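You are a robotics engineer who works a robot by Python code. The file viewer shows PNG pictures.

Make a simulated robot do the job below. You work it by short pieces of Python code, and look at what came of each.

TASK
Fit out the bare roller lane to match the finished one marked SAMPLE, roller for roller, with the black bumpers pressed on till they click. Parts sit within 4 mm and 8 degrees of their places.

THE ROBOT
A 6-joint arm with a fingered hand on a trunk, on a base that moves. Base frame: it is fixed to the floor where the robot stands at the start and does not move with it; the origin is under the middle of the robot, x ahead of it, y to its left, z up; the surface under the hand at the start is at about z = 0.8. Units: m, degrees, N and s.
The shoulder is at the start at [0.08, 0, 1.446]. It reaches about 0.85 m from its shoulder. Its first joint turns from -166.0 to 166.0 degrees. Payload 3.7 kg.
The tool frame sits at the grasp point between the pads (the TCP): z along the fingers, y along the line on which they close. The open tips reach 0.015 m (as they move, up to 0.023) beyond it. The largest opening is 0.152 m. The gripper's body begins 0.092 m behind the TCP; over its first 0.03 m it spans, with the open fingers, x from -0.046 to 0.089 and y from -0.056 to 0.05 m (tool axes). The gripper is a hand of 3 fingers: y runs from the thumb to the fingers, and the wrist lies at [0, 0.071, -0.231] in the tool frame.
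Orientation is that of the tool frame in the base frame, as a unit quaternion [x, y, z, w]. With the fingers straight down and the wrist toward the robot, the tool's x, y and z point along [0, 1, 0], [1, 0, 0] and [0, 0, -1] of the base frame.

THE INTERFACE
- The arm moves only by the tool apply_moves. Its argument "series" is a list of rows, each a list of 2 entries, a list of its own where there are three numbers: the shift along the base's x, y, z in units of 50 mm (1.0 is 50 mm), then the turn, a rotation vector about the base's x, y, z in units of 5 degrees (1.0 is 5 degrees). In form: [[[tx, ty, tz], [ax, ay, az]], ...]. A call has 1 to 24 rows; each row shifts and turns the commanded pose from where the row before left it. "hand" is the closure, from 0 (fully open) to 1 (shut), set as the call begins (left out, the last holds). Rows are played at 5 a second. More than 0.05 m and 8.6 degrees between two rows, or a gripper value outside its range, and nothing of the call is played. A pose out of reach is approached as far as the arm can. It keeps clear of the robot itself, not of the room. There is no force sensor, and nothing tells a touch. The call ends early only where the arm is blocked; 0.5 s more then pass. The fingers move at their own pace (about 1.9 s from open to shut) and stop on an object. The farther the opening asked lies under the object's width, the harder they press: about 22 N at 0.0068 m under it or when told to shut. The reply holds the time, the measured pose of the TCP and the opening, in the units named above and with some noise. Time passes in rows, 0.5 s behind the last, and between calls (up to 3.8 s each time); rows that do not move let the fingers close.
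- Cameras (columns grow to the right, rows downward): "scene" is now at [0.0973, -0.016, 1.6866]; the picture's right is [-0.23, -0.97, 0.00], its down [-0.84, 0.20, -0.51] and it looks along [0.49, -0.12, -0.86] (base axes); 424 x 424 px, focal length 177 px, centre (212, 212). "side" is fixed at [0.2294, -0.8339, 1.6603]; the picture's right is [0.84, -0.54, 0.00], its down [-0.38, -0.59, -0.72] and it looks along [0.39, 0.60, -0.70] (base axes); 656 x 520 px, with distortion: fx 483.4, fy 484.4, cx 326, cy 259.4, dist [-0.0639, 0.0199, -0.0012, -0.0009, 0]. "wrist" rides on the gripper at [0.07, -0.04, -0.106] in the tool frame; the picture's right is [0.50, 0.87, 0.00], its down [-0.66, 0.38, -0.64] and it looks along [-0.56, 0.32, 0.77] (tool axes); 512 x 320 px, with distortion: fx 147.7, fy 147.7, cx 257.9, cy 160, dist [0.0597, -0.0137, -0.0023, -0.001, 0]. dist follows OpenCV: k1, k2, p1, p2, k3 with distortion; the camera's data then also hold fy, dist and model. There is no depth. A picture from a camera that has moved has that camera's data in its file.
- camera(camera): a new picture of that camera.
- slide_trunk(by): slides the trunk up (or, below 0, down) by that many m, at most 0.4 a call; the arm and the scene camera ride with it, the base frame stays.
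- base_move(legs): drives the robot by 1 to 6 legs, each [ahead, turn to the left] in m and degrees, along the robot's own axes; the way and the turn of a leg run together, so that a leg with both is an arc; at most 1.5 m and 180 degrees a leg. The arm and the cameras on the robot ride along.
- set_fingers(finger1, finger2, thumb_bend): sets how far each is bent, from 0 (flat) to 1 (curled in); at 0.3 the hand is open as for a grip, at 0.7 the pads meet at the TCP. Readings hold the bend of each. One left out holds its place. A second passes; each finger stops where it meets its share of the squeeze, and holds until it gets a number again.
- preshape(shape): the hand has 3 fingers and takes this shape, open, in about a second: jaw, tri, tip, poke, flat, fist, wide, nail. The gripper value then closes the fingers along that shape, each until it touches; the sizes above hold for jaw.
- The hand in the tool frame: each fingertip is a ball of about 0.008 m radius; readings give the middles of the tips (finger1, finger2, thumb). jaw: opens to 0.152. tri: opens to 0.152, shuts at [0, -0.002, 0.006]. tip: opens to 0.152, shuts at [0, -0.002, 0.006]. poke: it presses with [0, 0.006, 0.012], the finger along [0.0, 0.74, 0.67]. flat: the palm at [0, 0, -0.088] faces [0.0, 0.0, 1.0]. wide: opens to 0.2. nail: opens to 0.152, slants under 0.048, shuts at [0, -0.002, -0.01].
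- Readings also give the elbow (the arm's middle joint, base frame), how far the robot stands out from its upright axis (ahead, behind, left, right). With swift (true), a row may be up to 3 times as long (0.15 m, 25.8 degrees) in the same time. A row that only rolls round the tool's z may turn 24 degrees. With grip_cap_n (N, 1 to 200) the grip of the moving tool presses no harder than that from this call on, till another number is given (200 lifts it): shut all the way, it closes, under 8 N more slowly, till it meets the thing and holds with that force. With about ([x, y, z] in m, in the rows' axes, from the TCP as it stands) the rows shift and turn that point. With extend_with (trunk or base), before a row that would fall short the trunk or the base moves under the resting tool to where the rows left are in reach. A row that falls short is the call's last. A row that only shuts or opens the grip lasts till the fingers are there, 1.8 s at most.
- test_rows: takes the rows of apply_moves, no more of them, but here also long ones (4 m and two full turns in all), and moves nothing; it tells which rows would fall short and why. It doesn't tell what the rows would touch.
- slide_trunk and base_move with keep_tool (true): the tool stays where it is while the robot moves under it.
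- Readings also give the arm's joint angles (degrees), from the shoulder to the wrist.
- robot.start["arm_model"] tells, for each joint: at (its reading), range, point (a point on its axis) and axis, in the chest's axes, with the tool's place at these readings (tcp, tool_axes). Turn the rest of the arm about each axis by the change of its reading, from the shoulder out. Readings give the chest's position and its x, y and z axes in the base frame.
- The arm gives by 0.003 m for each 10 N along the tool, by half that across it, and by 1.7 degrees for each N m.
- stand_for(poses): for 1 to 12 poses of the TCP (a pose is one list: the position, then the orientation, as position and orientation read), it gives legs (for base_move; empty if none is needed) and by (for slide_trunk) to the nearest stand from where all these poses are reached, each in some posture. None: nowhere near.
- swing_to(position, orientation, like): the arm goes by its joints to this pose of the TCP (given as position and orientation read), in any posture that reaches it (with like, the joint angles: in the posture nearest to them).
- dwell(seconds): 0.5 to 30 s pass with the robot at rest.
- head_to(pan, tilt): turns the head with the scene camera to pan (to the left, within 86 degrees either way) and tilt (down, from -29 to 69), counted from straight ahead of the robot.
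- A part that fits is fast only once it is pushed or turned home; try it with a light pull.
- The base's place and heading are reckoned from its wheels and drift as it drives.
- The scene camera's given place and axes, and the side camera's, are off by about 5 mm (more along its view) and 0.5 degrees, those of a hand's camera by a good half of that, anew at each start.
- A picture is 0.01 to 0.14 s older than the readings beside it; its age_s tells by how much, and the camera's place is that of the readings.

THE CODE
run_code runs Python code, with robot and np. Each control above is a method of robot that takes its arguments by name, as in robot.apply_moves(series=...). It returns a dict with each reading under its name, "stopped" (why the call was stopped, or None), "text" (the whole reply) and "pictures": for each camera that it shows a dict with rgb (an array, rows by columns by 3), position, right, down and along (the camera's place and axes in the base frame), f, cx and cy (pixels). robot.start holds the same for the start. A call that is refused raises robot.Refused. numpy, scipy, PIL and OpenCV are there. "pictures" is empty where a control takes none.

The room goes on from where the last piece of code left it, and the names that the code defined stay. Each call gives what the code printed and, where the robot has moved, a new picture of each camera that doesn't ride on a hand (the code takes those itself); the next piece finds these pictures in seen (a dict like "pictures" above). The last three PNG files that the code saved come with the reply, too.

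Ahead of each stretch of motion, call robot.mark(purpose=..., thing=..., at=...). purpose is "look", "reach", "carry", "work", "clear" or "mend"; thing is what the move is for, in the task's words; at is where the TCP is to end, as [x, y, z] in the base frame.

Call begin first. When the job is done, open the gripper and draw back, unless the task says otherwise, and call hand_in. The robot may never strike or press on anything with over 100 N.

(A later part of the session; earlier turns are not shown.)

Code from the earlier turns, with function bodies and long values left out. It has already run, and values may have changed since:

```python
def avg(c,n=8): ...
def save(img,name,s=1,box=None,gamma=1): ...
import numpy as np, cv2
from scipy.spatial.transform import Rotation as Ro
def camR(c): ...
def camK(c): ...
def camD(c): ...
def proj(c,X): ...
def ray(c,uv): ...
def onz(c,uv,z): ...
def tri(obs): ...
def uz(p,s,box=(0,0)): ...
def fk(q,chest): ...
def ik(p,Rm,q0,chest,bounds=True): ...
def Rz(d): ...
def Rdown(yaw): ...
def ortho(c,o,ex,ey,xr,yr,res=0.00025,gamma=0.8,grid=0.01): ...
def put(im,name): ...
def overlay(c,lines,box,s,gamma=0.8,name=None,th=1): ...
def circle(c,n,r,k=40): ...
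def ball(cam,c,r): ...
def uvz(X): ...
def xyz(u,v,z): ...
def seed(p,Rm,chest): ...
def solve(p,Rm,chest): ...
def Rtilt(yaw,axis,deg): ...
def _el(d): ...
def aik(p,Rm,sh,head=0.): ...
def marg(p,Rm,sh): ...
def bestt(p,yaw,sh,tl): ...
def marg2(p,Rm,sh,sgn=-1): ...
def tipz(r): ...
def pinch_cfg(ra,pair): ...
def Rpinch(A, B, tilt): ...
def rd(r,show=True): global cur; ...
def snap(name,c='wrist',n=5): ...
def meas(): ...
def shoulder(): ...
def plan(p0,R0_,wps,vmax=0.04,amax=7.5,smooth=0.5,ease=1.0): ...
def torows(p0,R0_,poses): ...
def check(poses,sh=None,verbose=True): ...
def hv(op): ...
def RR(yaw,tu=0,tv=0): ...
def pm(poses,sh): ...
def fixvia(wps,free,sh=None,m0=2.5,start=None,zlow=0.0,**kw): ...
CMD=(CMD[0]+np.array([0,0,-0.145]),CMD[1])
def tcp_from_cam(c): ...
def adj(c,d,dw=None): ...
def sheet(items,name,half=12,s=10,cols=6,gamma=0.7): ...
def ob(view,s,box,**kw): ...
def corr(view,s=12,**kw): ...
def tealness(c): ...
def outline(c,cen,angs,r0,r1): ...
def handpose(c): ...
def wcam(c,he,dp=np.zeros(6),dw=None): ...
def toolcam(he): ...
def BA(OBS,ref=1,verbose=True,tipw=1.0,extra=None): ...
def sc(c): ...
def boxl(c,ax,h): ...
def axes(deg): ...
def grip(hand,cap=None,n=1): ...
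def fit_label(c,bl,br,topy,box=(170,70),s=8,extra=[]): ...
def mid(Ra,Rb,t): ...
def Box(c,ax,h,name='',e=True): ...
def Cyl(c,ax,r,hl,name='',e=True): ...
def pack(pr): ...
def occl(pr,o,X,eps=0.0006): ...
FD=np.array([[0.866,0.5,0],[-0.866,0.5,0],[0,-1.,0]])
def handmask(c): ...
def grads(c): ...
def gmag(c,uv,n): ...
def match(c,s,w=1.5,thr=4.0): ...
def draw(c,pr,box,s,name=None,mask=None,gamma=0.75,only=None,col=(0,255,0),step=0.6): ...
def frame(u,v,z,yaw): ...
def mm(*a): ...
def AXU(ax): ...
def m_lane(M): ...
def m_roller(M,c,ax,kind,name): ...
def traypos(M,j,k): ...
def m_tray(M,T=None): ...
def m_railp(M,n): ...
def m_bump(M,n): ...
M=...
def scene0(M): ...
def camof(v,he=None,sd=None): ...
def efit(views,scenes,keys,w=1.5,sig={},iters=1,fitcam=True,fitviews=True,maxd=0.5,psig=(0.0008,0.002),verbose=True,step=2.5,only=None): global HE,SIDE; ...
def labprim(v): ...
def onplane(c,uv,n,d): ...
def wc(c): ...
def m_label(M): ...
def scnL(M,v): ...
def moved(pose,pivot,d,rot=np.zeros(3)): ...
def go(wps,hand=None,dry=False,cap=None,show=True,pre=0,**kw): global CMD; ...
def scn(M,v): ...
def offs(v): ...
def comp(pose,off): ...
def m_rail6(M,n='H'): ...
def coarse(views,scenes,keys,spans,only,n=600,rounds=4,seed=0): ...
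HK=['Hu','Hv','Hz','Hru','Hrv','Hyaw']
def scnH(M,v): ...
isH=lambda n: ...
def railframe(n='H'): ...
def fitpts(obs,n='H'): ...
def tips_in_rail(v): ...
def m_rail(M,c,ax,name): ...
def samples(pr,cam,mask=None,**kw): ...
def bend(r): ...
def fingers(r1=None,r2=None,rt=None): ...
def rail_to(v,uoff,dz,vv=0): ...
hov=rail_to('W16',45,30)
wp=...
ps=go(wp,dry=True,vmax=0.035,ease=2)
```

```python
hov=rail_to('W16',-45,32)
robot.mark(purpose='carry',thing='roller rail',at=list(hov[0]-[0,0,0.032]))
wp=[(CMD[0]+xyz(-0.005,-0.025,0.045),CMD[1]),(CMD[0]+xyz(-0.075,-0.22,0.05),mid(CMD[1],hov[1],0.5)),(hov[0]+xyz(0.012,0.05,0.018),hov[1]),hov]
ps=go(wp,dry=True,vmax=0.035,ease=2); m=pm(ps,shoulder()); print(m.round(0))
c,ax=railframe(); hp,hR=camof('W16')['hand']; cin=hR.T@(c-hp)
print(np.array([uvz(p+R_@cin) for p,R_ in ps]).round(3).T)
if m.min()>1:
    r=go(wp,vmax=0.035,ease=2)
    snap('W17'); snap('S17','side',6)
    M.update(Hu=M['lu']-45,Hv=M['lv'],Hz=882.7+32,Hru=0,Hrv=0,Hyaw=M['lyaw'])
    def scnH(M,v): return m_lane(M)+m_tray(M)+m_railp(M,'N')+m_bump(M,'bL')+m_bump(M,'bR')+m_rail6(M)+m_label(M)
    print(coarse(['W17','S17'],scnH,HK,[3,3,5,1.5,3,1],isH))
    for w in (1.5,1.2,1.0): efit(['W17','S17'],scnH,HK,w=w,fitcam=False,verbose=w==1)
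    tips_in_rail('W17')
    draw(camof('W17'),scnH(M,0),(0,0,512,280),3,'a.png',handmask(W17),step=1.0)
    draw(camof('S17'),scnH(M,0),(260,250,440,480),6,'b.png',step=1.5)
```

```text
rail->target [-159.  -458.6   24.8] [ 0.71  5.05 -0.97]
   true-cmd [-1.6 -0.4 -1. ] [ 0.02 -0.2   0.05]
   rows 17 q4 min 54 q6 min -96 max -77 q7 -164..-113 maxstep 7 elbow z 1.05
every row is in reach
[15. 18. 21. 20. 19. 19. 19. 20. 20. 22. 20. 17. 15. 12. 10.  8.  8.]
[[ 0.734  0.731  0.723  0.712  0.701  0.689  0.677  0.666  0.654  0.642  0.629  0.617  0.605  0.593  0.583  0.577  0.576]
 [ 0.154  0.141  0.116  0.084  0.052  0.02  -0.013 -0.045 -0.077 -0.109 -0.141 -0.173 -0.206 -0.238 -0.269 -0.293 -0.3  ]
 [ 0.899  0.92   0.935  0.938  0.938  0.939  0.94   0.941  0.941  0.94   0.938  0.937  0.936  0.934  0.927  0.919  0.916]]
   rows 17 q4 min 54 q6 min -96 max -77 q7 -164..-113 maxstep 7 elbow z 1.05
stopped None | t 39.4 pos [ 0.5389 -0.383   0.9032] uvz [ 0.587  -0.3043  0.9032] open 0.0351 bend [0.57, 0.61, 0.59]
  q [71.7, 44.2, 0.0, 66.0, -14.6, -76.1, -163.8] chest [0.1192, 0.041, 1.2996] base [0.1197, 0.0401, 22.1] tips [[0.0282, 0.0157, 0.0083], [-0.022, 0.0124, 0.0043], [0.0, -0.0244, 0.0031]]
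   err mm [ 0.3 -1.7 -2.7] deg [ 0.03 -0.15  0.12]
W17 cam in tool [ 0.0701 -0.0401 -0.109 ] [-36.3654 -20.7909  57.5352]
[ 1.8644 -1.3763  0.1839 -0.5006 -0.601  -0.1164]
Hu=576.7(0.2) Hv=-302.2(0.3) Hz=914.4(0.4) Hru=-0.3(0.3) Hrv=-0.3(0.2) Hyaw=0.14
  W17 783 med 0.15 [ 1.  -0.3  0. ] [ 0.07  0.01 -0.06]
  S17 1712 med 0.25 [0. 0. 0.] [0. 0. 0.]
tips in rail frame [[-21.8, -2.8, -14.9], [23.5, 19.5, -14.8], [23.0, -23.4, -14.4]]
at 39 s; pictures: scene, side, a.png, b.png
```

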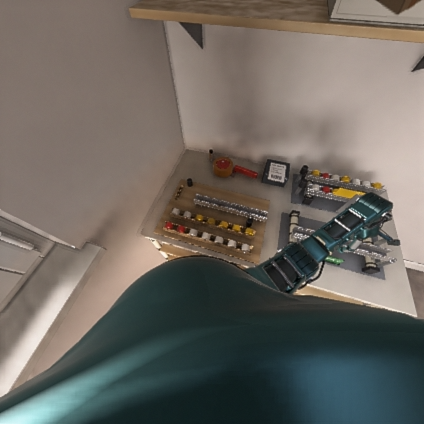

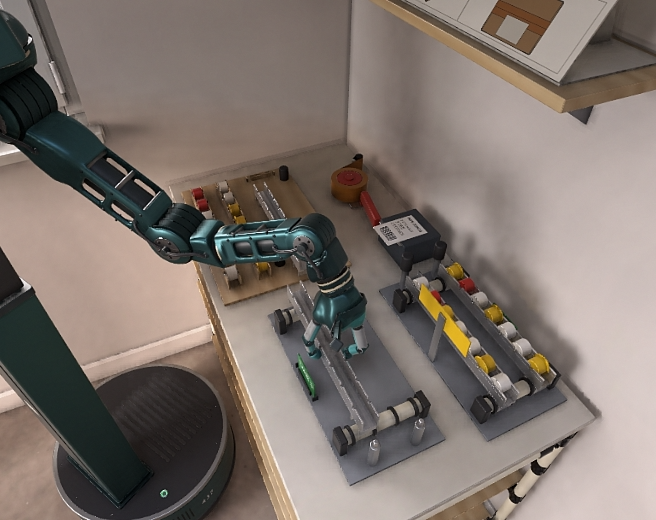

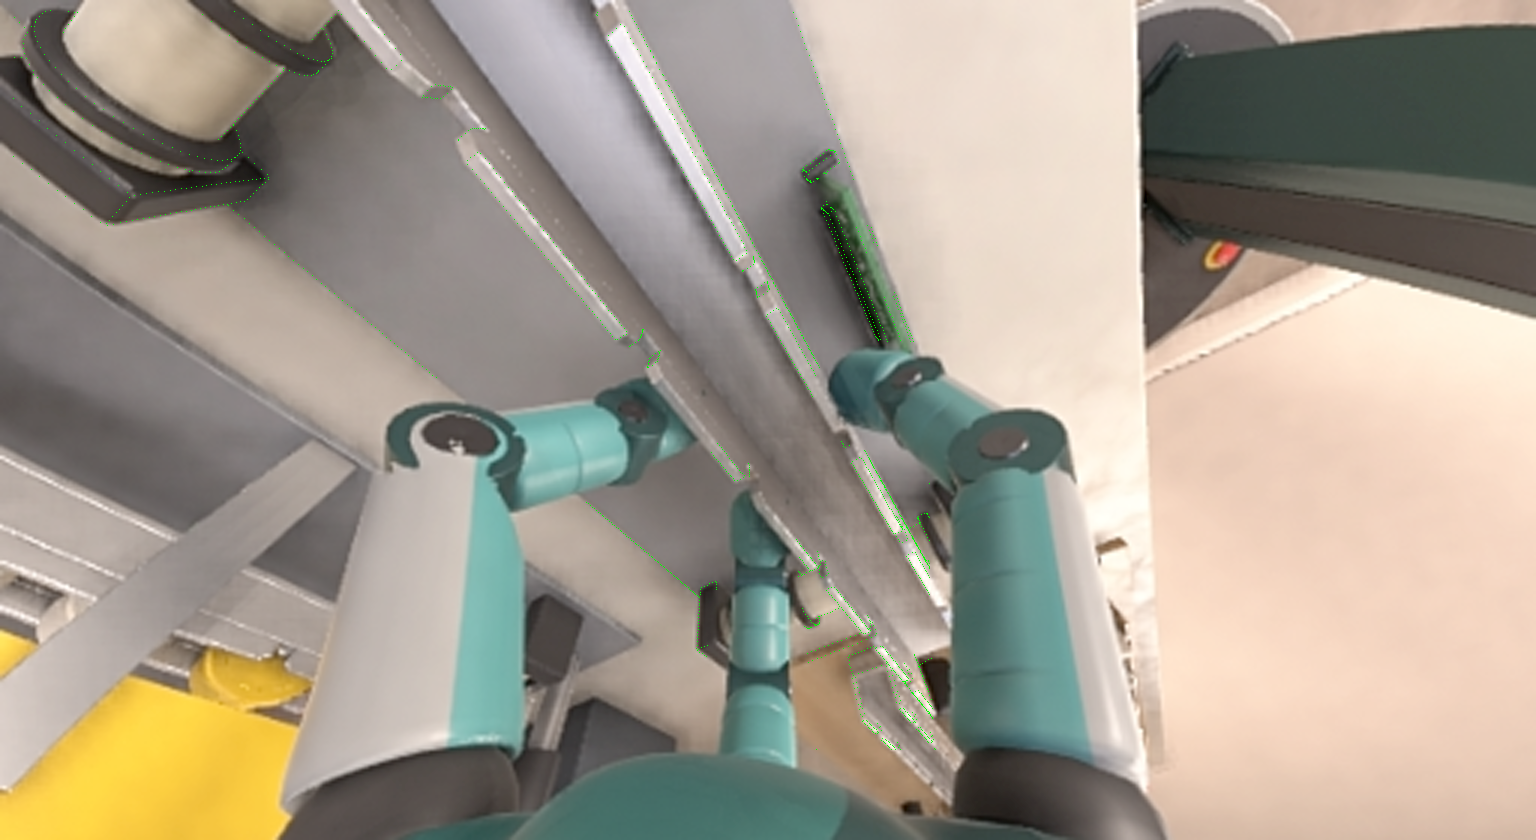

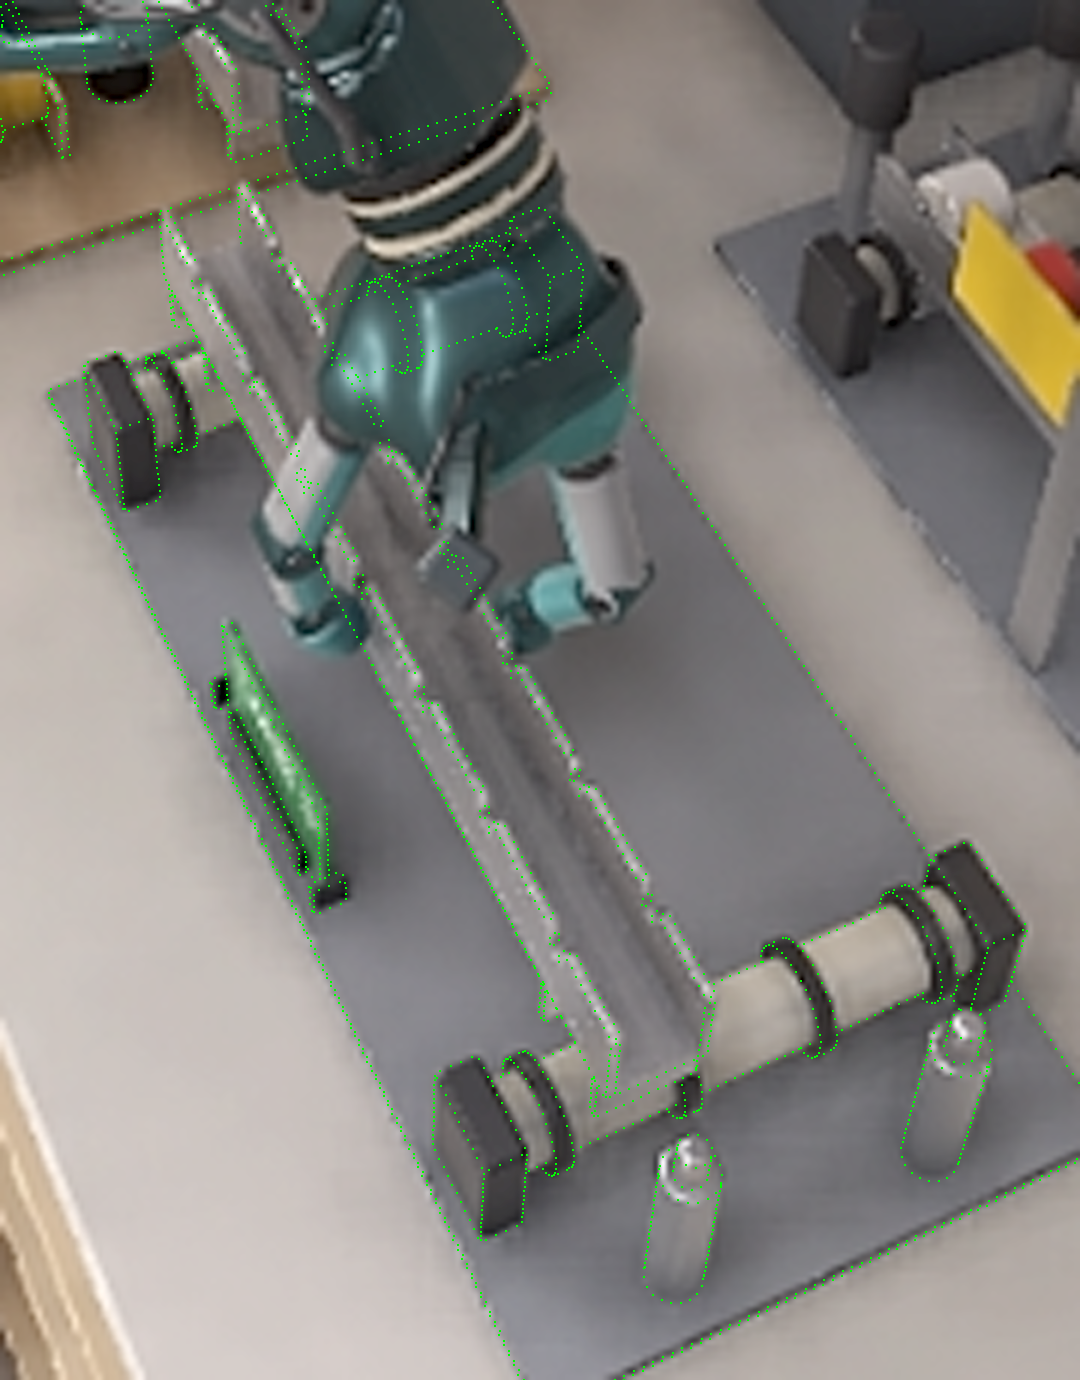

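```python
g=rail_to('W17',-45,0.3)
r=go([(g[0]+[0,0,0.024],g[1]),g],vmax=0.008,smooth=0.3)
snap('W18'); snap('S18','side',6)
M.update(Hu=M['lu']-45,Hv=M['lv'],Hz=883,Hru=0,Hrv=0,Hyaw=M['lyaw'])
print(coarse(['W18','S18'],scnH,HK,[2,2,4,1.5,2,0.6],isH))
for w in (1.5,1.2,1.0): efit(['W18','S18'],scnH,HK,w=w,fitcam=False,verbose=w==1)
tips_in_rail('W18')
draw(camof('S18'),scnH(M,0),(260,250,440,480),6,'b.png',step=2.5);
```

```text
rail->target [ -2.7   1.5 -31.2] [0.33 0.27 0.05]
   true-cmd [ 1.3 -2.  -1.2] [ 0.17 -0.06  0.04]
   rows 5 q4 min 63 q6 min -77 max -72 q7 -164..-163 maxstep 1 elbow z 1.07
stopped None | t 40.7 pos [ 0.5355 -0.3802  0.8726] uvz [ 0.5832 -0.302   0.8726] open 0.0349 bend [0.57, 0.61, 0.59]
  q [71.9, 42.5, 0.0, 62.7, -14.6, -71.6, -162.7] chest [0.1179, 0.0388, 1.3007] base [0.1197, 0.0401, 22.1] tips [[0.0282, 0.0157, 0.0083], [-0.022, 0.0124, 0.0043], [0.0, -0.0244, 0.0031]]
   err mm [-0.6 -1.  -2.1] deg [ 0.2  -0.13  0.05]
W18 cam in tool [ 0.072  -0.0408 -0.1071] [-36.2401 -20.9697  57.3724]
[-2.6414 -0.6808  1.4892 -1.0488 -0.4562 -0.0196]
Hu=572.7(0.2) Hv=-300.7(0.3) Hz=883.5(0.4) Hru=-0.4(0.2) Hrv=-0.2(0.2) Hyaw=0.31
  W18 738 med 0.16 [ 1.4 -0.1  0.4] [ 0.03  0.   -0.01]
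  S18 1751 med 0.25 [0. 0. 0.] [0. 0. 0.]
tips in rail frame [[-21.7, -2.5, -15.1], [23.6, 19.7, -14.9], [23.0, -23.2, -14.9]]
at 41 s; pictures: scene, side, b.png
```

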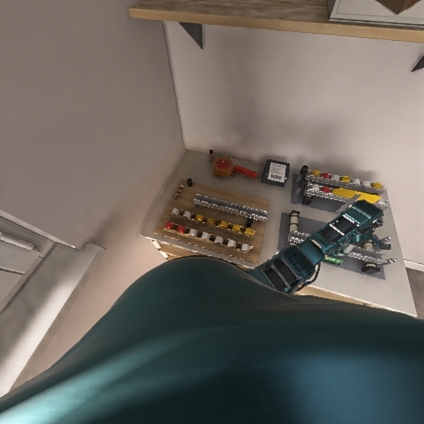

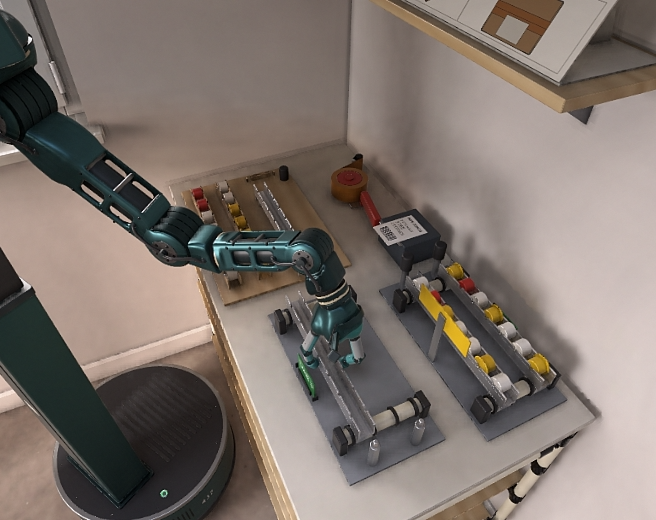

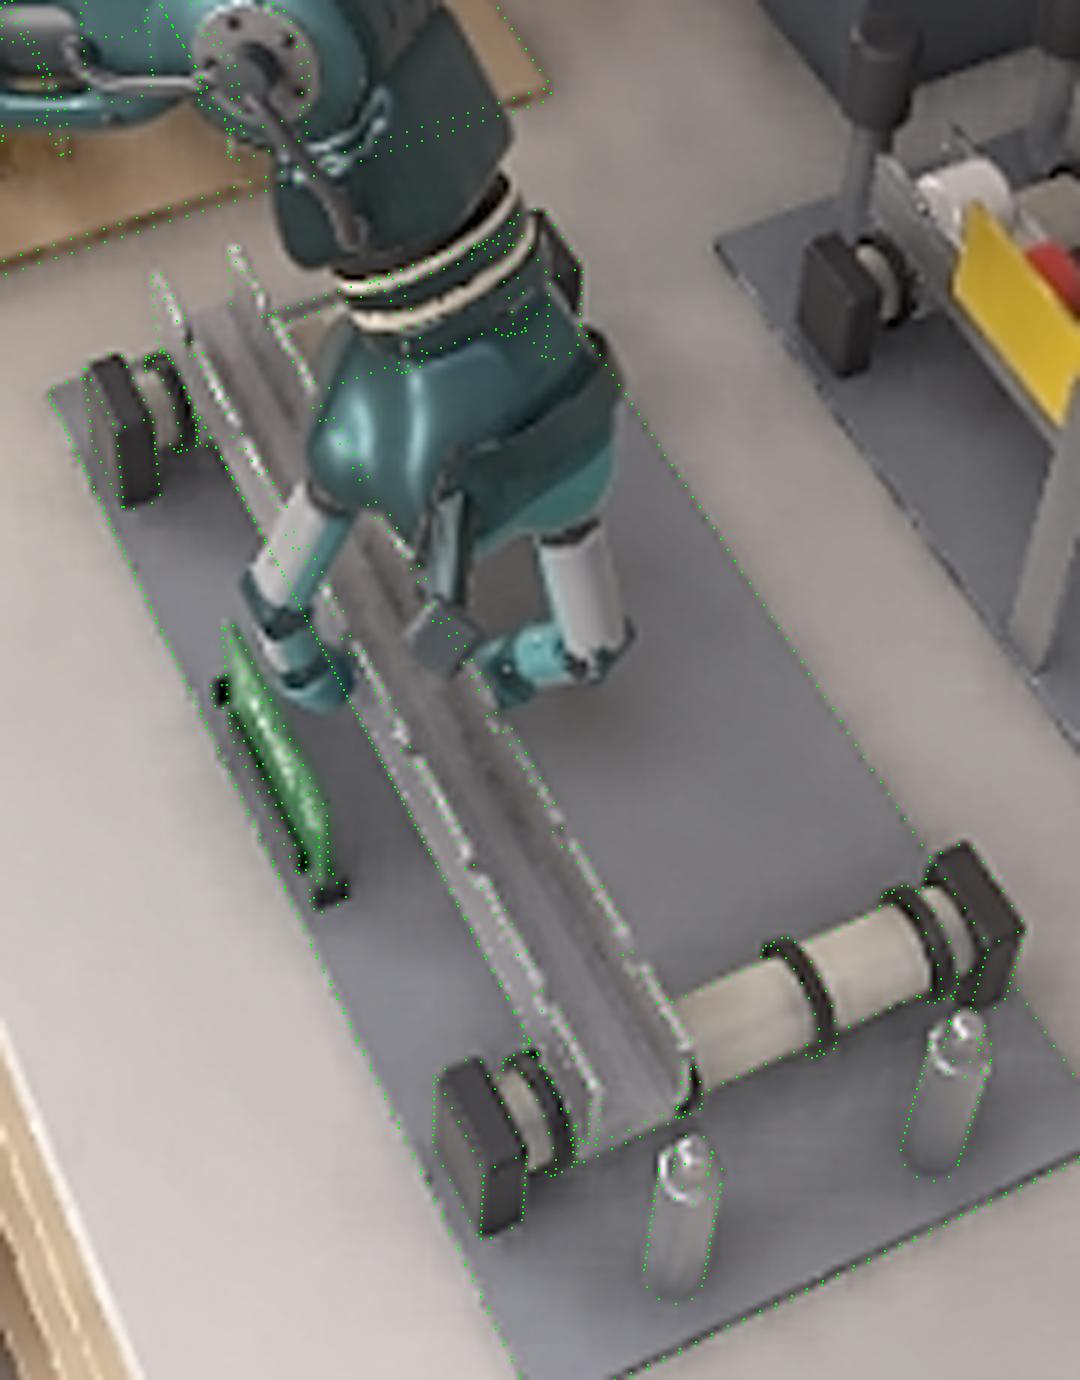

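```python
sh=shoulder(); print(uvz(sh))
PL=[('pickN',xyz(0.654,0.1447,0.851),RR(111.6)),('liftN',xyz(0.654,0.12,0.92),RR(111.6)),('mid',xyz(0.665,-0.05,0.925),RR(112,0,2)),('hovF',xyz(0.674,-0.302,0.905),RR(112,0.5,5)),('F',xyz(0.674,-0.302,0.874),RR(112,0.5,5)),('F3',xyz(0.674,-0.302,0.874),RR(112,0.5,3)),
('bL165',xyz(0.743,0.3816,0.835),RR(165)),('bL175',xyz(0.743,0.3816,0.835),RR(175)),('bL185',xyz(0.743,0.3816,0.835),RR(185))]
for h in [1.30,1.27,1.25,1.23,1.21,1.19]:
    s=sh.copy(); s[2]=h; print(h,[(n,round(float(marg2(p,R_,s)),1)) for n,p,R_ in PL], round(aik(PL[0][1],PL[0][2],s)[1][2],3))
```

```text
[0.1802 0.0954 1.3008]
1.3 [('pickN', 17.5), ('liftN', 9.4), ('mid', 19.3), ('hovF', -10.8), ('F', -19.8), ('F3', -13.7), ('bL165', -22.9), ('bL175', -16.8), ('bL185', -12.7)] 1.018
1.27 [('pickN', 10.1), ('liftN', 5.5), ('mid', 15.0), ('hovF', 3.2), ('F', -11.1), ('F3', 2.3), ('bL165', -12.2), ('bL175', 1.4), ('bL185', 4.3)] 0.994
1.25 [('pickN', 5.5), ('liftN', 3.0), ('mid', 12.3), ('hovF', 5.5), ('F', 1.4), ('F3', 5.4), ('bL165', 1.6), ('bL175', 5.5), ('bL185', 7.5)] 0.978
1.23 [('pickN', 1.1), ('liftN', 0.6), ('mid', 9.7), ('hovF', 7.2), ('F', 4.4), ('F3', 7.5), ('bL165', 5.3), ('bL175', 8.2), ('bL185', 9.9)] 0.964
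1.21 [('pickN', -3.1), ('liftN', -1.6), ('mid', 7.2), ('hovF', 8.4), ('F', 6.3), ('F3', 9.1), ('bL165', 7.7), ('bL175', 10.2), ('bL185', 9.1)] 0.95
1.19 [('pickN', -6.9), ('liftN', -3.7), ('mid', 4.8), ('hovF', 9.2), ('F', 7.8), ('F3', 10.3), ('bL165', 9.5), ('bL175', 11.8), ('bL185', 8.3)] 0.937
at 41 s; pictures: none, as the robot has not moved
```

```python
M.update(Au=M['Hu'],Av=M['Hv'],Az=882.7,Aru=0,Arv=0,Ayaw=M['Hyaw'])
robot.mark(purpose='clear',thing='roller rail',at=list(CMD[0]+[0,0,0.04]))
r=go([(CMD[0]+[0,0,0.04],CMD[1])],hand=hv(0.068),pre=1,vmax=0.03,ease=0.6)
Rrail=RR(112+M['Nyaw']); pcr=FD[0]*0.0095+[0,0,0.006]
gN=xyz(M['Nu'],M['Nv'],M['Nz']-17)*1e-3-Rrail@pcr
robot.mark(purpose='reach',thing='second roller rail',at=list(gN))
wp=[(xyz(0.62,-0.15,0.945),mid(CMD[1],Rrail,0.5)),(gN+[0,0,0.10],Rrail)]
r=go(wp,vmax=0.045)
r=rd(robot.slide_trunk(by=-0.06)); CMD=(CMD[0]+[0,0,-0.06],CMD[1])
snap('W19'); snap('S19','side',6)
def scn2(M,v): return m_lane(M)+m_tray(M)+m_railp(M,'N')+m_bump(M,'bL')+m_bump(M,'bR')+m_rail6(M,'A')+m_label(M)
for w in (1.5,1.2,1.0): efit(['W19','S19'],scn2,['Nu','Nv','Nz','Nyaw','Au','Av','Az','Aru','Arv','Ayaw'],w=w,fitcam=False,verbose=w==1)
draw(camof('W19'),scn2(M,0),(0,0,512,280),3,'a.png',handmask(W19),step=1.0)
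draw(camof('S19'),scn2(M,0),(260,270,440,480),6,'b.png',step=2.5);
```

```text
rows 2 q4 min 66 q6 min -79 max -76 q7 -164..-163 maxstep 3 elbow z 1.08
stopped None | t 42.8 pos [ 0.5344 -0.3802  0.9136] uvz [ 0.5821 -0.3021  0.9136] open 0.0678 bend [0.52, 0.53, 0.52]
  q [71.8, 43.9, 0.0, 68.7, -14.1, -78.8, -164.5] chest [0.1177, 0.0408, 1.3001] base [0.1197, 0.0401, 22.1] tips [[0.0372, 0.022, 0.0084], [-0.0366, 0.0202, 0.0059], [0.0004, -0.0418, 0.006]]
   err mm [-1.7 -1.2 -1.1] deg [ 0.24 -0.24  0.05]
   rows 12 q4 min 73 q6 min -110 max -82 q7 -163..-127 maxstep 7 elbow z 1.03
stopped None | t 45.6 pos [0.6675 0.0529 0.9518] uvz [0.6536 0.1453 0.9518] open 0.0678 bend [0.52, 0.53, 0.52]
  q [16.4, 35.5, 0.0, 93.5, -41.4, -110.4, -127.1] chest [0.1178, 0.0408, 1.3001] base [0.1197, 0.0401, 22.1] tips [[0.0372, 0.022, 0.0084], [-0.0366, 0.0202, 0.0059], [0.0004, -0.0418, 0.006]]
   err mm [0.  0.7 0.8] deg [ 0.    0.   -0.06]
stopped None | t 46.9 pos [0.6675 0.0524 0.8907] uvz [0.6537 0.1448 0.8907] open 0.0678 bend [0.52, 0.53, 0.52]
  q [16.5, 35.5, 0.0, 93.7, -41.2, -110.5, -127.2] chest [0.1184, 0.0407, 1.2411] base [0.1197, 0.0401, 22.1] tips [[0.0372, 0.022, 0.0084], [-0.0366, 0.0202, 0.0059], [0.0004, -0.0418, 0.006]]
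W19 cam in tool [ 0.0709 -0.0398 -0.1065] [-36.2053 -20.9077  57.3448]
Nu=644.2(0.2) Nv=144.6(0.3) Nz=861.7(0.5) Nyaw=-0.33 Au=572.7(0.7) Av=-300.3(1.2) Az=882.4(2.4) Aru=-0.1(0.9) Arv=-0.9(0.5) Ayaw=0.35
  W19 1191 med 0.15 [0.1 0.2 0.4] [ 0.01 -0.04  0.04]
  S19 2450 med 0.25 [0. 0. 0.] [0. 0. 0.]
at 47 s; pictures: scene, side, a.png, b.png
```

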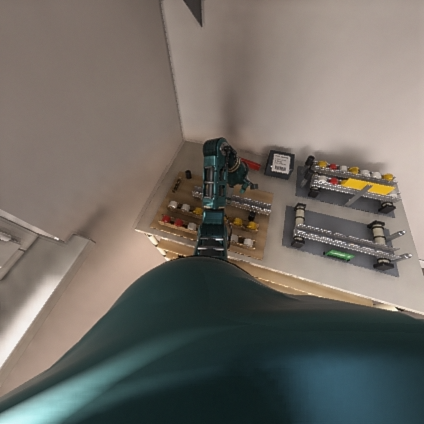

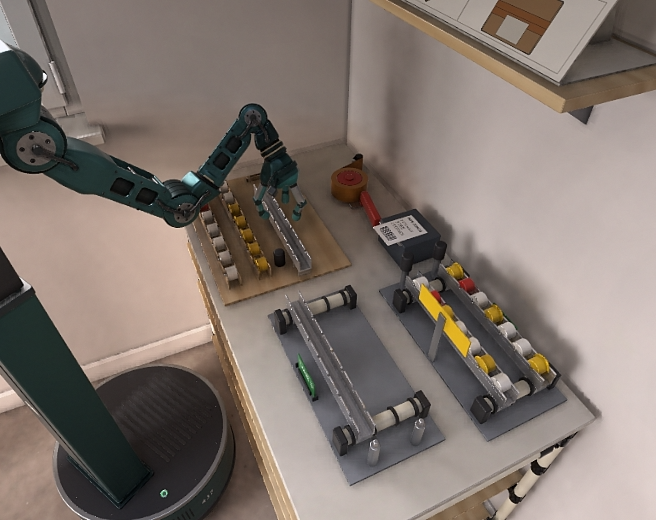

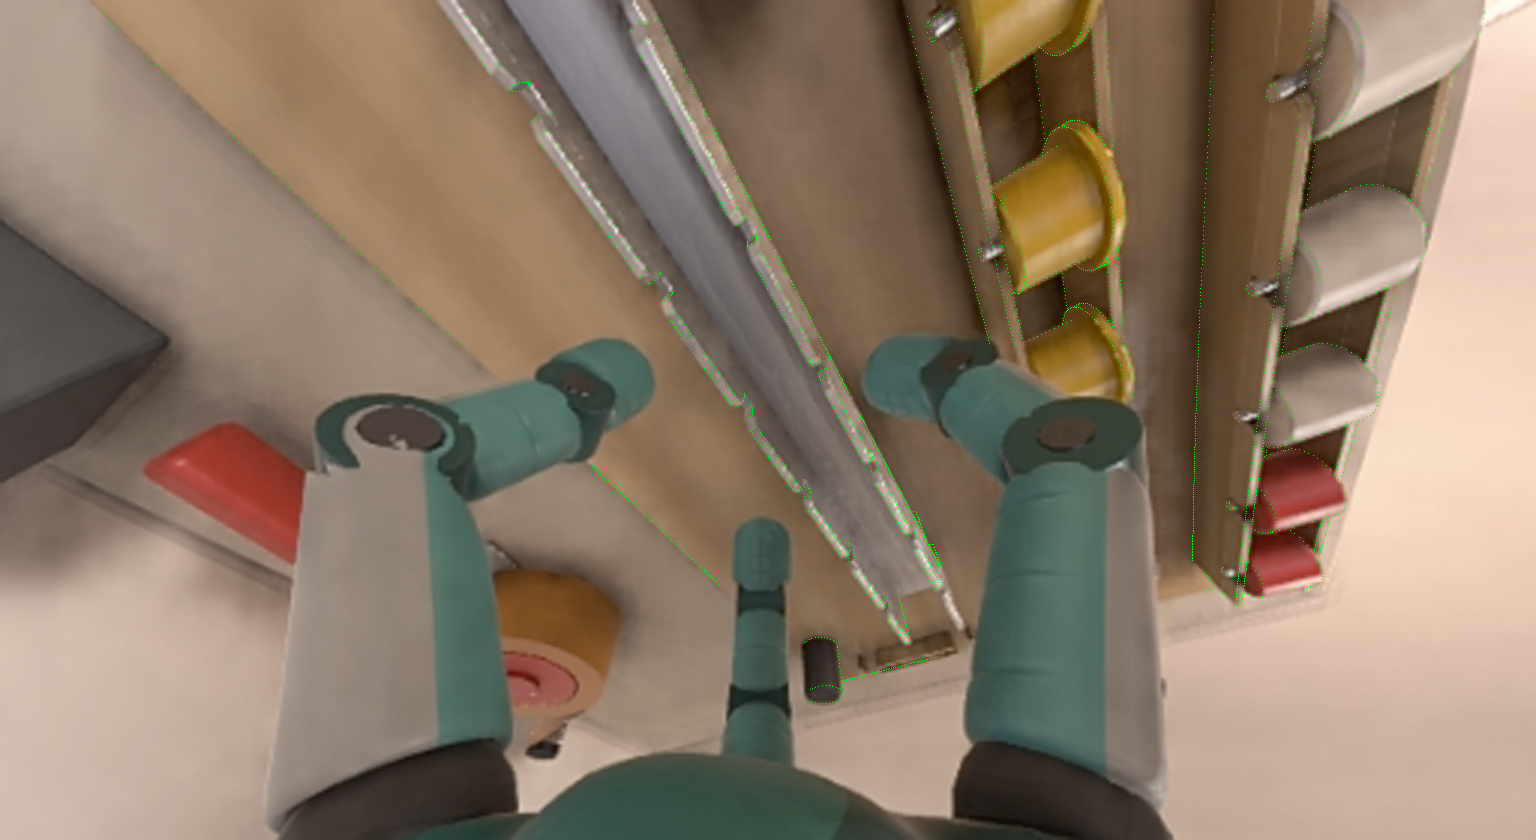

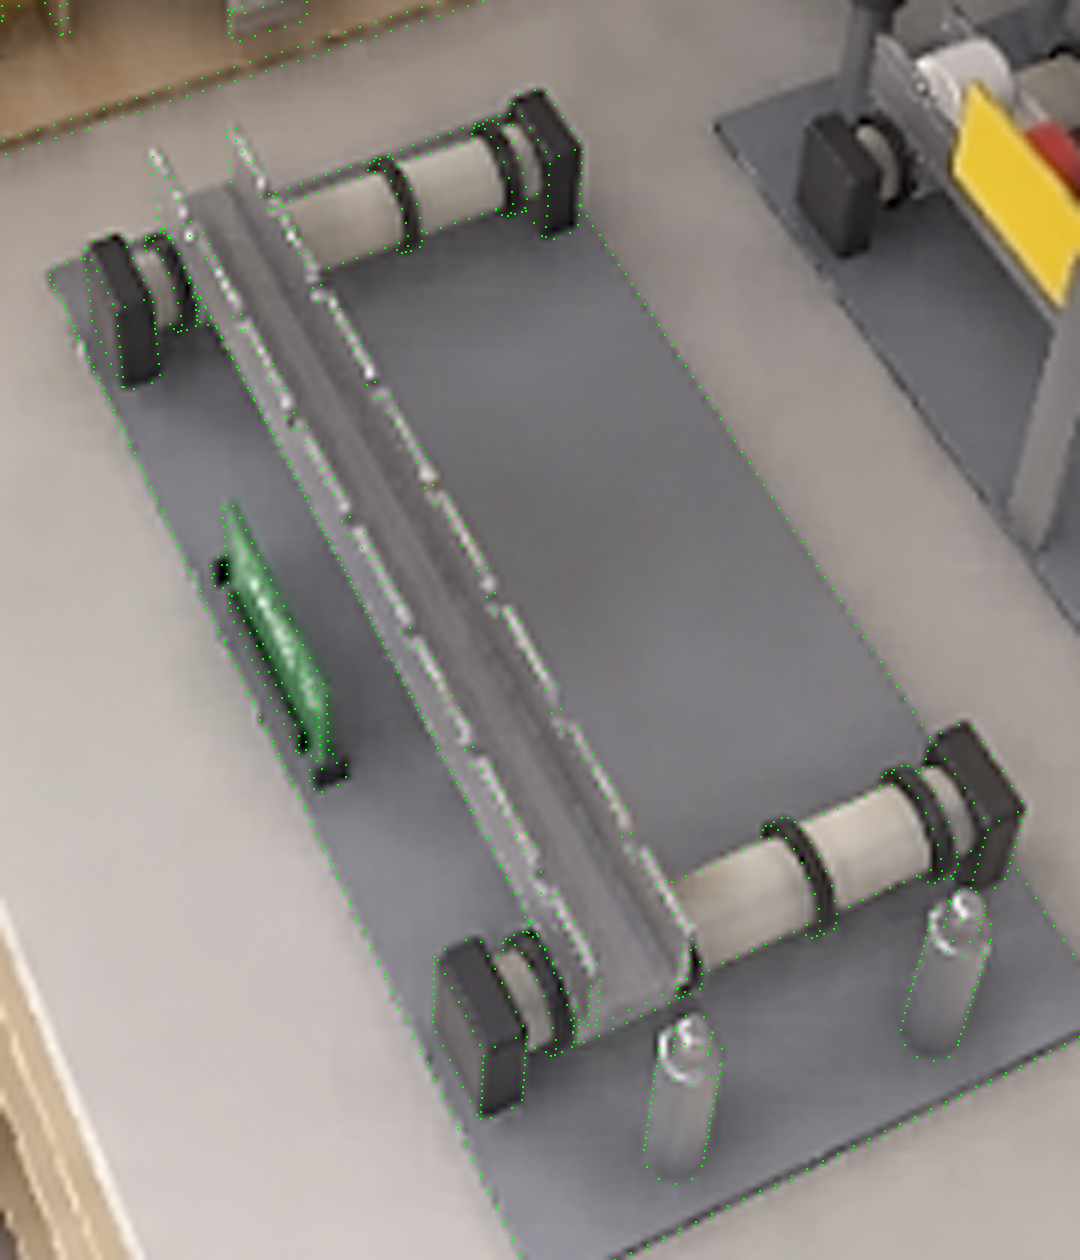

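```python
off=offs('W19')
Rrail=RR(112+M['Nyaw']); gN=xyz(M['Nu'],M['Nv'],M['Nz']-17)*1e-3-Rrail@(FD[0]*0.0098+[0,0,0.006])
r=go([comp((gN,Rrail),off)],vmax=0.02)
r=fingers(0.018,0.027,0.027)
robot.mark(purpose='carry',thing='second roller rail',at=list(xyz(0.674,-0.3005,0.873)))
r=go([(CMD[0]+[0,0,0.030],CMD[1])],vmax=0.012,ease=1.5)
snap('W20'); snap('S20','side',4)
def scnH(M,v): return m_lane(M)+m_tray(M)+m_rail6(M,'A')+m_bump(M,'bL')+m_bump(M,'bR')+m_rail6(M)+m_label(M)
M.update(Hu=M['Nu']-2.5,Hv=M['Nv'],Hz=M['Nz']+28,Hru=0,Hrv=-4,Hyaw=M['Nyaw'])
print(coarse(['W20','S20'],scnH,HK,[2,1.5,5,1.5,4,1],isH))
for w in (1.5,1.2,1.0): efit(['W20','S20'],scnH,HK,w=w,fitcam=False,verbose=w==1)
tips_in_rail('W20')
draw(camof('W20'),scnH(M,0),(100,0,460,250),4,'a.png',handmask(W20),step=1.0);
```

```text
true-cmd [-0.4  0.2  0.3] [ 0.09 -0.01  0.03]
   rows 4 q4 min 90 q6 min -110 max -105 q7 -126..-122 maxstep 2 elbow z 0.97
stopped None | t 48.0 pos [0.6681 0.0536 0.8495] uvz [0.6541 0.1461 0.8495] open 0.0678 bend [0.52, 0.53, 0.52]
  q [16.5, 32.5, 0.0, 89.5, -39.7, -105.0, -122.4] chest [0.1185, 0.0408, 1.2411] base [0.1197, 0.0401, 22.1] tips [[0.0372, 0.022, 0.0084], [-0.0366, 0.0202, 0.0059], [0.0004, -0.0418, 0.006]]
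   err mm [-0.3  1.7 -0.9] deg [ 0.16  0.13 -0.07]
stopped None | t 49.3 pos [0.6678 0.0532 0.8496] uvz [0.6539 0.1456 0.8496] open 0.0363 bend [0.57, 0.6, 0.6]
  q [16.6, 32.5, 0.0, 89.5, -39.7, -105.1, -122.5] chest [0.1183, 0.0407, 1.2411] base [0.1197, 0.0401, 22.1] tips [[0.0269, 0.0168, 0.0092], [-0.0238, 0.0137, 0.0059], [-0.0001, -0.0272, 0.0059]]
   rows 4 q4 min 90 q6 min -109 max -106 q7 -126..-123 maxstep 1 elbow z 0.97
stopped None | t 50.4 pos [0.6672 0.0519 0.8793] uvz [0.6535 0.1443 0.8793] open 0.0358 bend [0.56, 0.61, 0.6]
  q [16.6, 34.5, 0.0, 92.8, -40.8, -109.0, -125.9] chest [0.1182, 0.0391, 1.2402] base [0.1197, 0.0401, 22.1] tips [[0.0274, 0.016, 0.0097], [-0.0211, 0.0133, 0.004], [-0.0003, -0.0256, 0.0058]]
   err mm [-0.9 -0.1 -1.1] deg [0.05 0.09 0.15]
W20 cam in tool [ 0.0703 -0.0393 -0.106 ] [-36.3695 -21.0384  57.44  ]
[ 0.066  -0.0151 -1.6605  0.2782 -5.1277  0.2218]
Hu=642.5(0.2) Hv=144.5(0.3) Hz=888.7(0.4) Hru=0.6(0.3) Hrv=-9.4(0.2) Hyaw=-0.09
  W20 1184 med 0.23 [0.6 0.1 0.7] [ 0.04 -0.12 -0.05]
  S20 2401 med 0.25 [0. 0. 0.] [0. 0. 0.]
tips in rail frame [[-23.0, 0.2, -14.8], [20.7, 22.0, -16.4], [21.7, -22.1, -17.9]]
at 50 s; pictures: scene, side, a.png
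```

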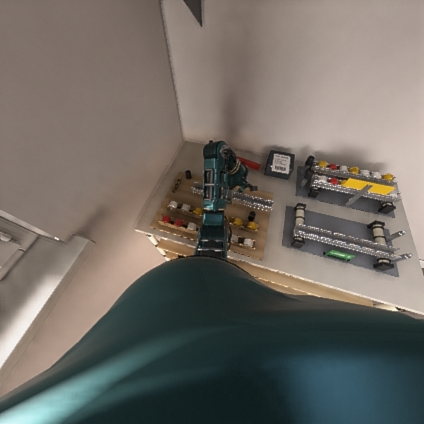

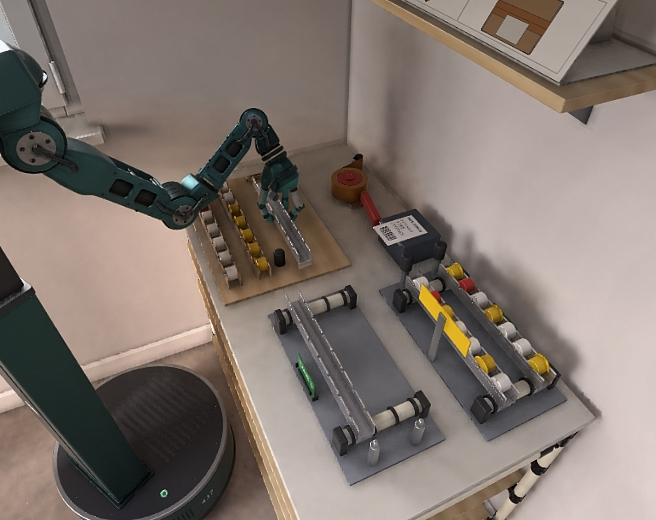

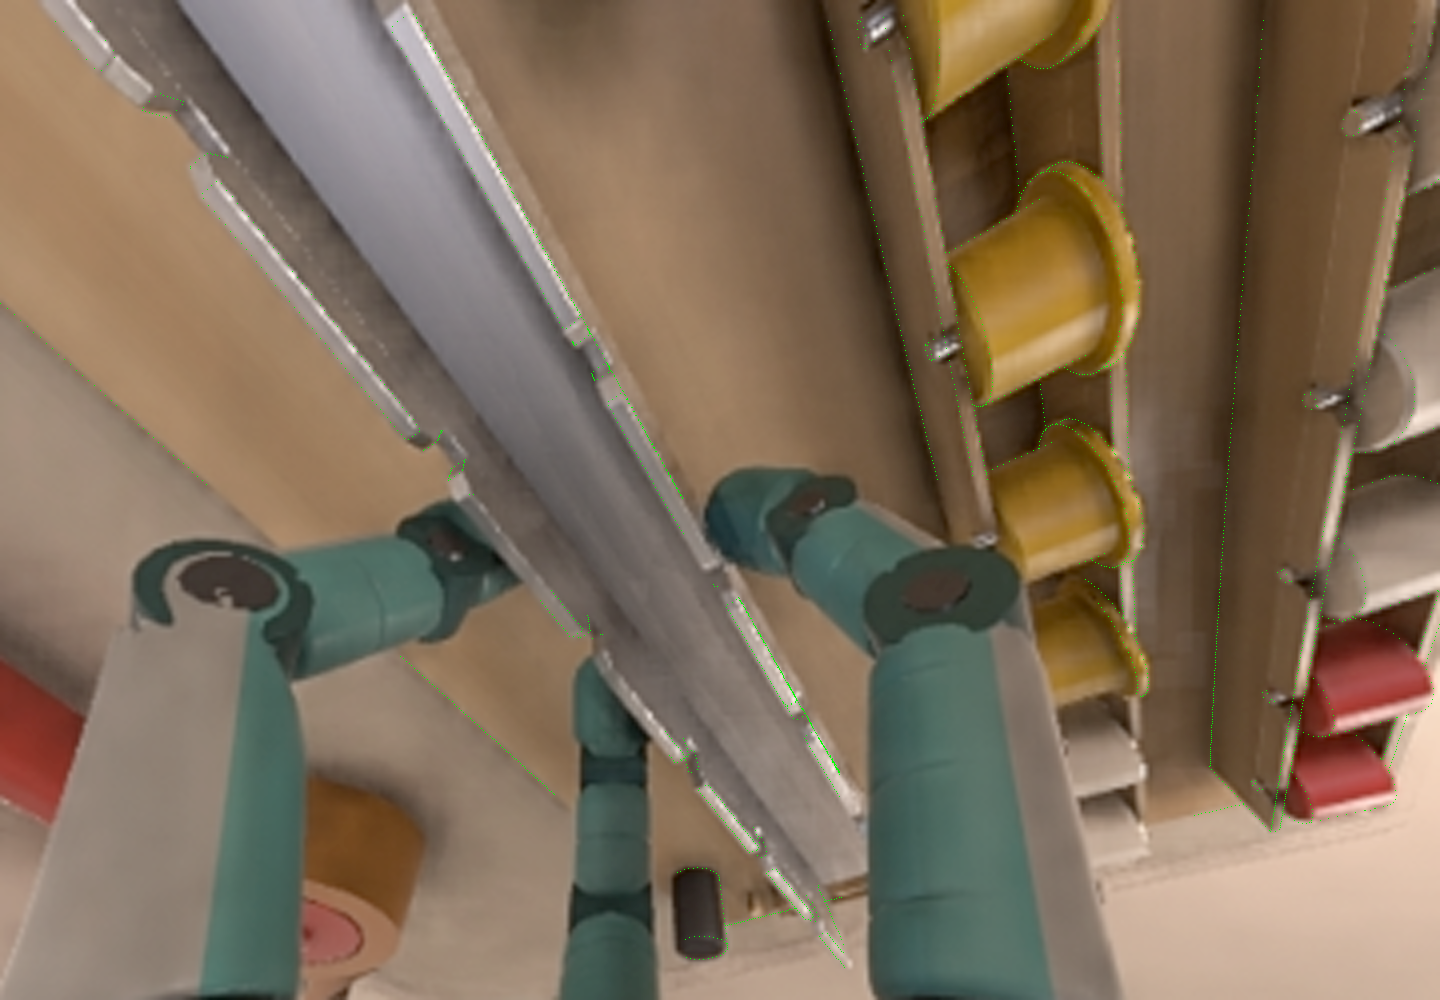

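```python
M.update(Hu=641.3,Hv=144.6,Hz=889.7,Hru=0.3,Hrv=-5,Hyaw=-0.3)
for w in (1.5,1.2,1.0,1.0): efit(['W20','S20'],scnH,HK,w=w,fitcam=False,verbose=w==1)
tips_in_rail('W20')
draw(camof('W20'),scnH(M,0),(120,0,330,250),5,'a.png',handmask(W20),step=1.0);
draw(camof('S20'),scnH(M,0),(230,150,340,290),8,'b.png',step=1.5);
```

```text
Hu=642.2(0.2) Hv=144.4(0.3) Hz=890.3(0.4) Hru=0.5(0.3) Hrv=-4.2(0.2) Hyaw=-0.11
  W20 1160 med 0.14 [0.6 0.  0.7] [ 0.04 -0.13 -0.06]
  S20 2404 med 0.25 [0. 0. 0.] [0. 0. 0.]
Hu=642.2(0.2) Hv=144.4(0.3) Hz=890.3(0.4) Hru=0.5(0.3) Hrv=-4.2(0.2) Hyaw=-0.11
  W20 1161 med 0.13 [0.6 0.  0.7] [ 0.03 -0.13 -0.06]
  S20 2405 med 0.25 [0. 0. 0.] [0. 0. 0.]
tips in rail frame [[-21.4, 0.3, -18.4], [22.3, 22.2, -16.0], [23.5, -22.0, -17.5]]
at 50 s; pictures: a.png, b.png
```

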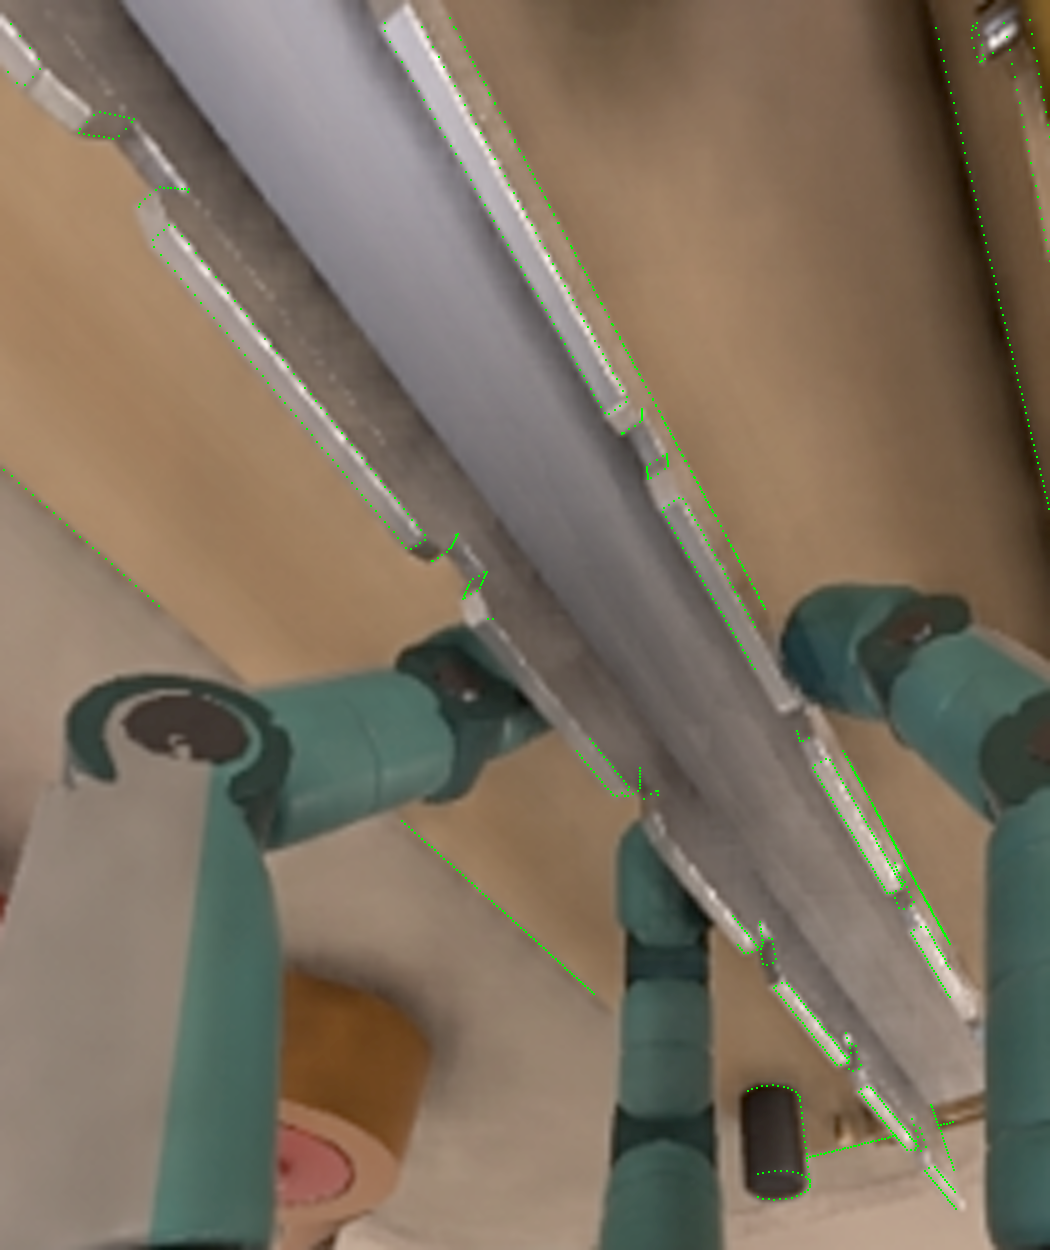

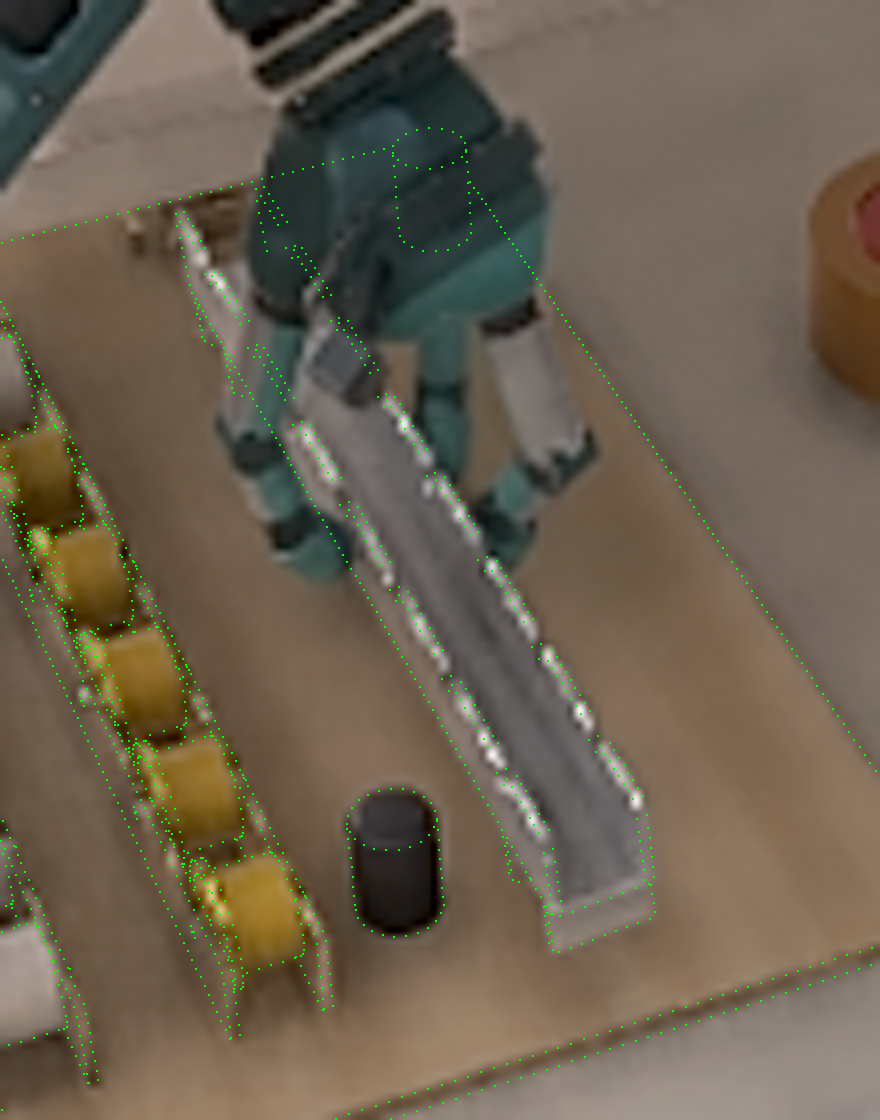

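```python
hov=rail_to('W20',45,32)
wp=[(CMD[0]+xyz(0.006,-0.035,0.032),CMD[1]),(CMD[0]+xyz(0.018,-0.22,0.034),mid(CMD[1],hov[1],0.5)),(hov[0]+xyz(0,0.05,0.008),hov[1]),hov]
ps=go(wp,dry=True,vmax=0.035,ease=2); m=pm(ps,shoulder()); print(m.round(0))
c,ax=railframe(); hp,hR=camof('W20')['hand']; cin=hR.T@(c-hp)
print(np.array([uvz(p+R_@cin) for p,R_ in ps]).round(3).T)
if m.min()>1:
    r=go(wp,vmax=0.035,ease=2)
    snap('W21'); snap('S21','side',6)
    M.update(Hu=M['lu']+45,Hv=M['lv'],Hz=882.7+32,Hru=0,Hrv=0,Hyaw=M['lyaw'])
    print(coarse(['W21','S21'],scnH,HK,[3,3,4,1,1.5,0.7],isH))
    for w in (1.5,1.2,1.0): efit(['W21','S21'],scnH,HK+['Au','Av','Az','Aru','Arv','Ayaw'],w=w,fitcam=False,verbose=w==1)
    tips_in_rail('W21')
    draw(camof('W21'),scnH(M,0),(0,0,512,280),3,'a.png',handmask(W21),step=1.0)
    draw(camof('S21'),scnH(M,0),(260,250,440,480),6,'b.png',step=1.5)
```

```text
rail->target [  21.8 -444.8   24.6] [-0.49  4.17  0.3 ]
   true-cmd [-0.5  0.3 -0.3] [ 0.15 -0.09  0.08]
   rows 16 q4 min 41 q6 min -110 max -69 q7 -155..-127 maxstep 9 elbow z 0.98
every row is in reach
[ 5.  5.  5.  6.  8. 10. 12. 14. 16. 19. 20. 19. 18. 14. 10.  8.]
[[ 0.644  0.647  0.65   0.652  0.654  0.656  0.659  0.661  0.662  0.662  0.663  0.664  0.664  0.664  0.665  0.665]
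 [ 0.138  0.119  0.09   0.058  0.025 -0.007 -0.04  -0.073 -0.105 -0.138 -0.171 -0.204 -0.236 -0.269 -0.293 -0.301]
 [ 0.896  0.912  0.922  0.923  0.924  0.924  0.925  0.925  0.925  0.924  0.924  0.924  0.923  0.92   0.916  0.915]]
   rows 16 q4 min 41 q6 min -110 max -69 q7 -155..-127 maxstep 9 elbow z 0.98
stopped None | t 54.1 pos [ 0.6251 -0.3907  0.9035] uvz [ 0.6734 -0.2999  0.9035] open 0.0357 bend [0.56, 0.62, 0.6]
  q [65.6, 61.4, 0.0, 42.2, -19.3, -70.0, -155.1] chest [0.118, 0.0386, 1.2402] base [0.1197, 0.0401, 22.1] tips [[0.0274, 0.016, 0.0097], [-0.0211, 0.0133, 0.004], [0.0004, -0.0262, 0.0049]]
   err mm [-2.   0.5 -0.7] deg [ 0.14 -0.09 -0.12]
W21 cam in tool [ 0.0723 -0.0385 -0.107 ] [-36.1854 -20.9614  57.4806]
[-3.0186  0.3644  0.4377  0.1111 -0.7638 -0.2138]
Hu=662.0(0.2) Hv=-300.4(0.4) Hz=914.9(0.4) Hru=0.1(0.3) Hrv=-0.5(0.2) Hyaw=-0.06 Au=572.6(0.1) Av=-300.7(0.4) Az=882.2(0.4) Aru=-1.4(0.2) Arv=-1.4(0.5) Ayaw=0.03
  W21 682 med 0.17 [ 1.  -0.2  0.5] [-0.07 -0.05 -0.09]
  S21 1881 med 0.25 [0. 0. 0.] [0. 0. 0.]
tips in rail frame [[-21.4, 0.5, -17.6], [22.4, 22.3, -15.6], [23.3, -22.7, -16.1]]
at 54 s; pictures: scene, side, a.png, b.png
```

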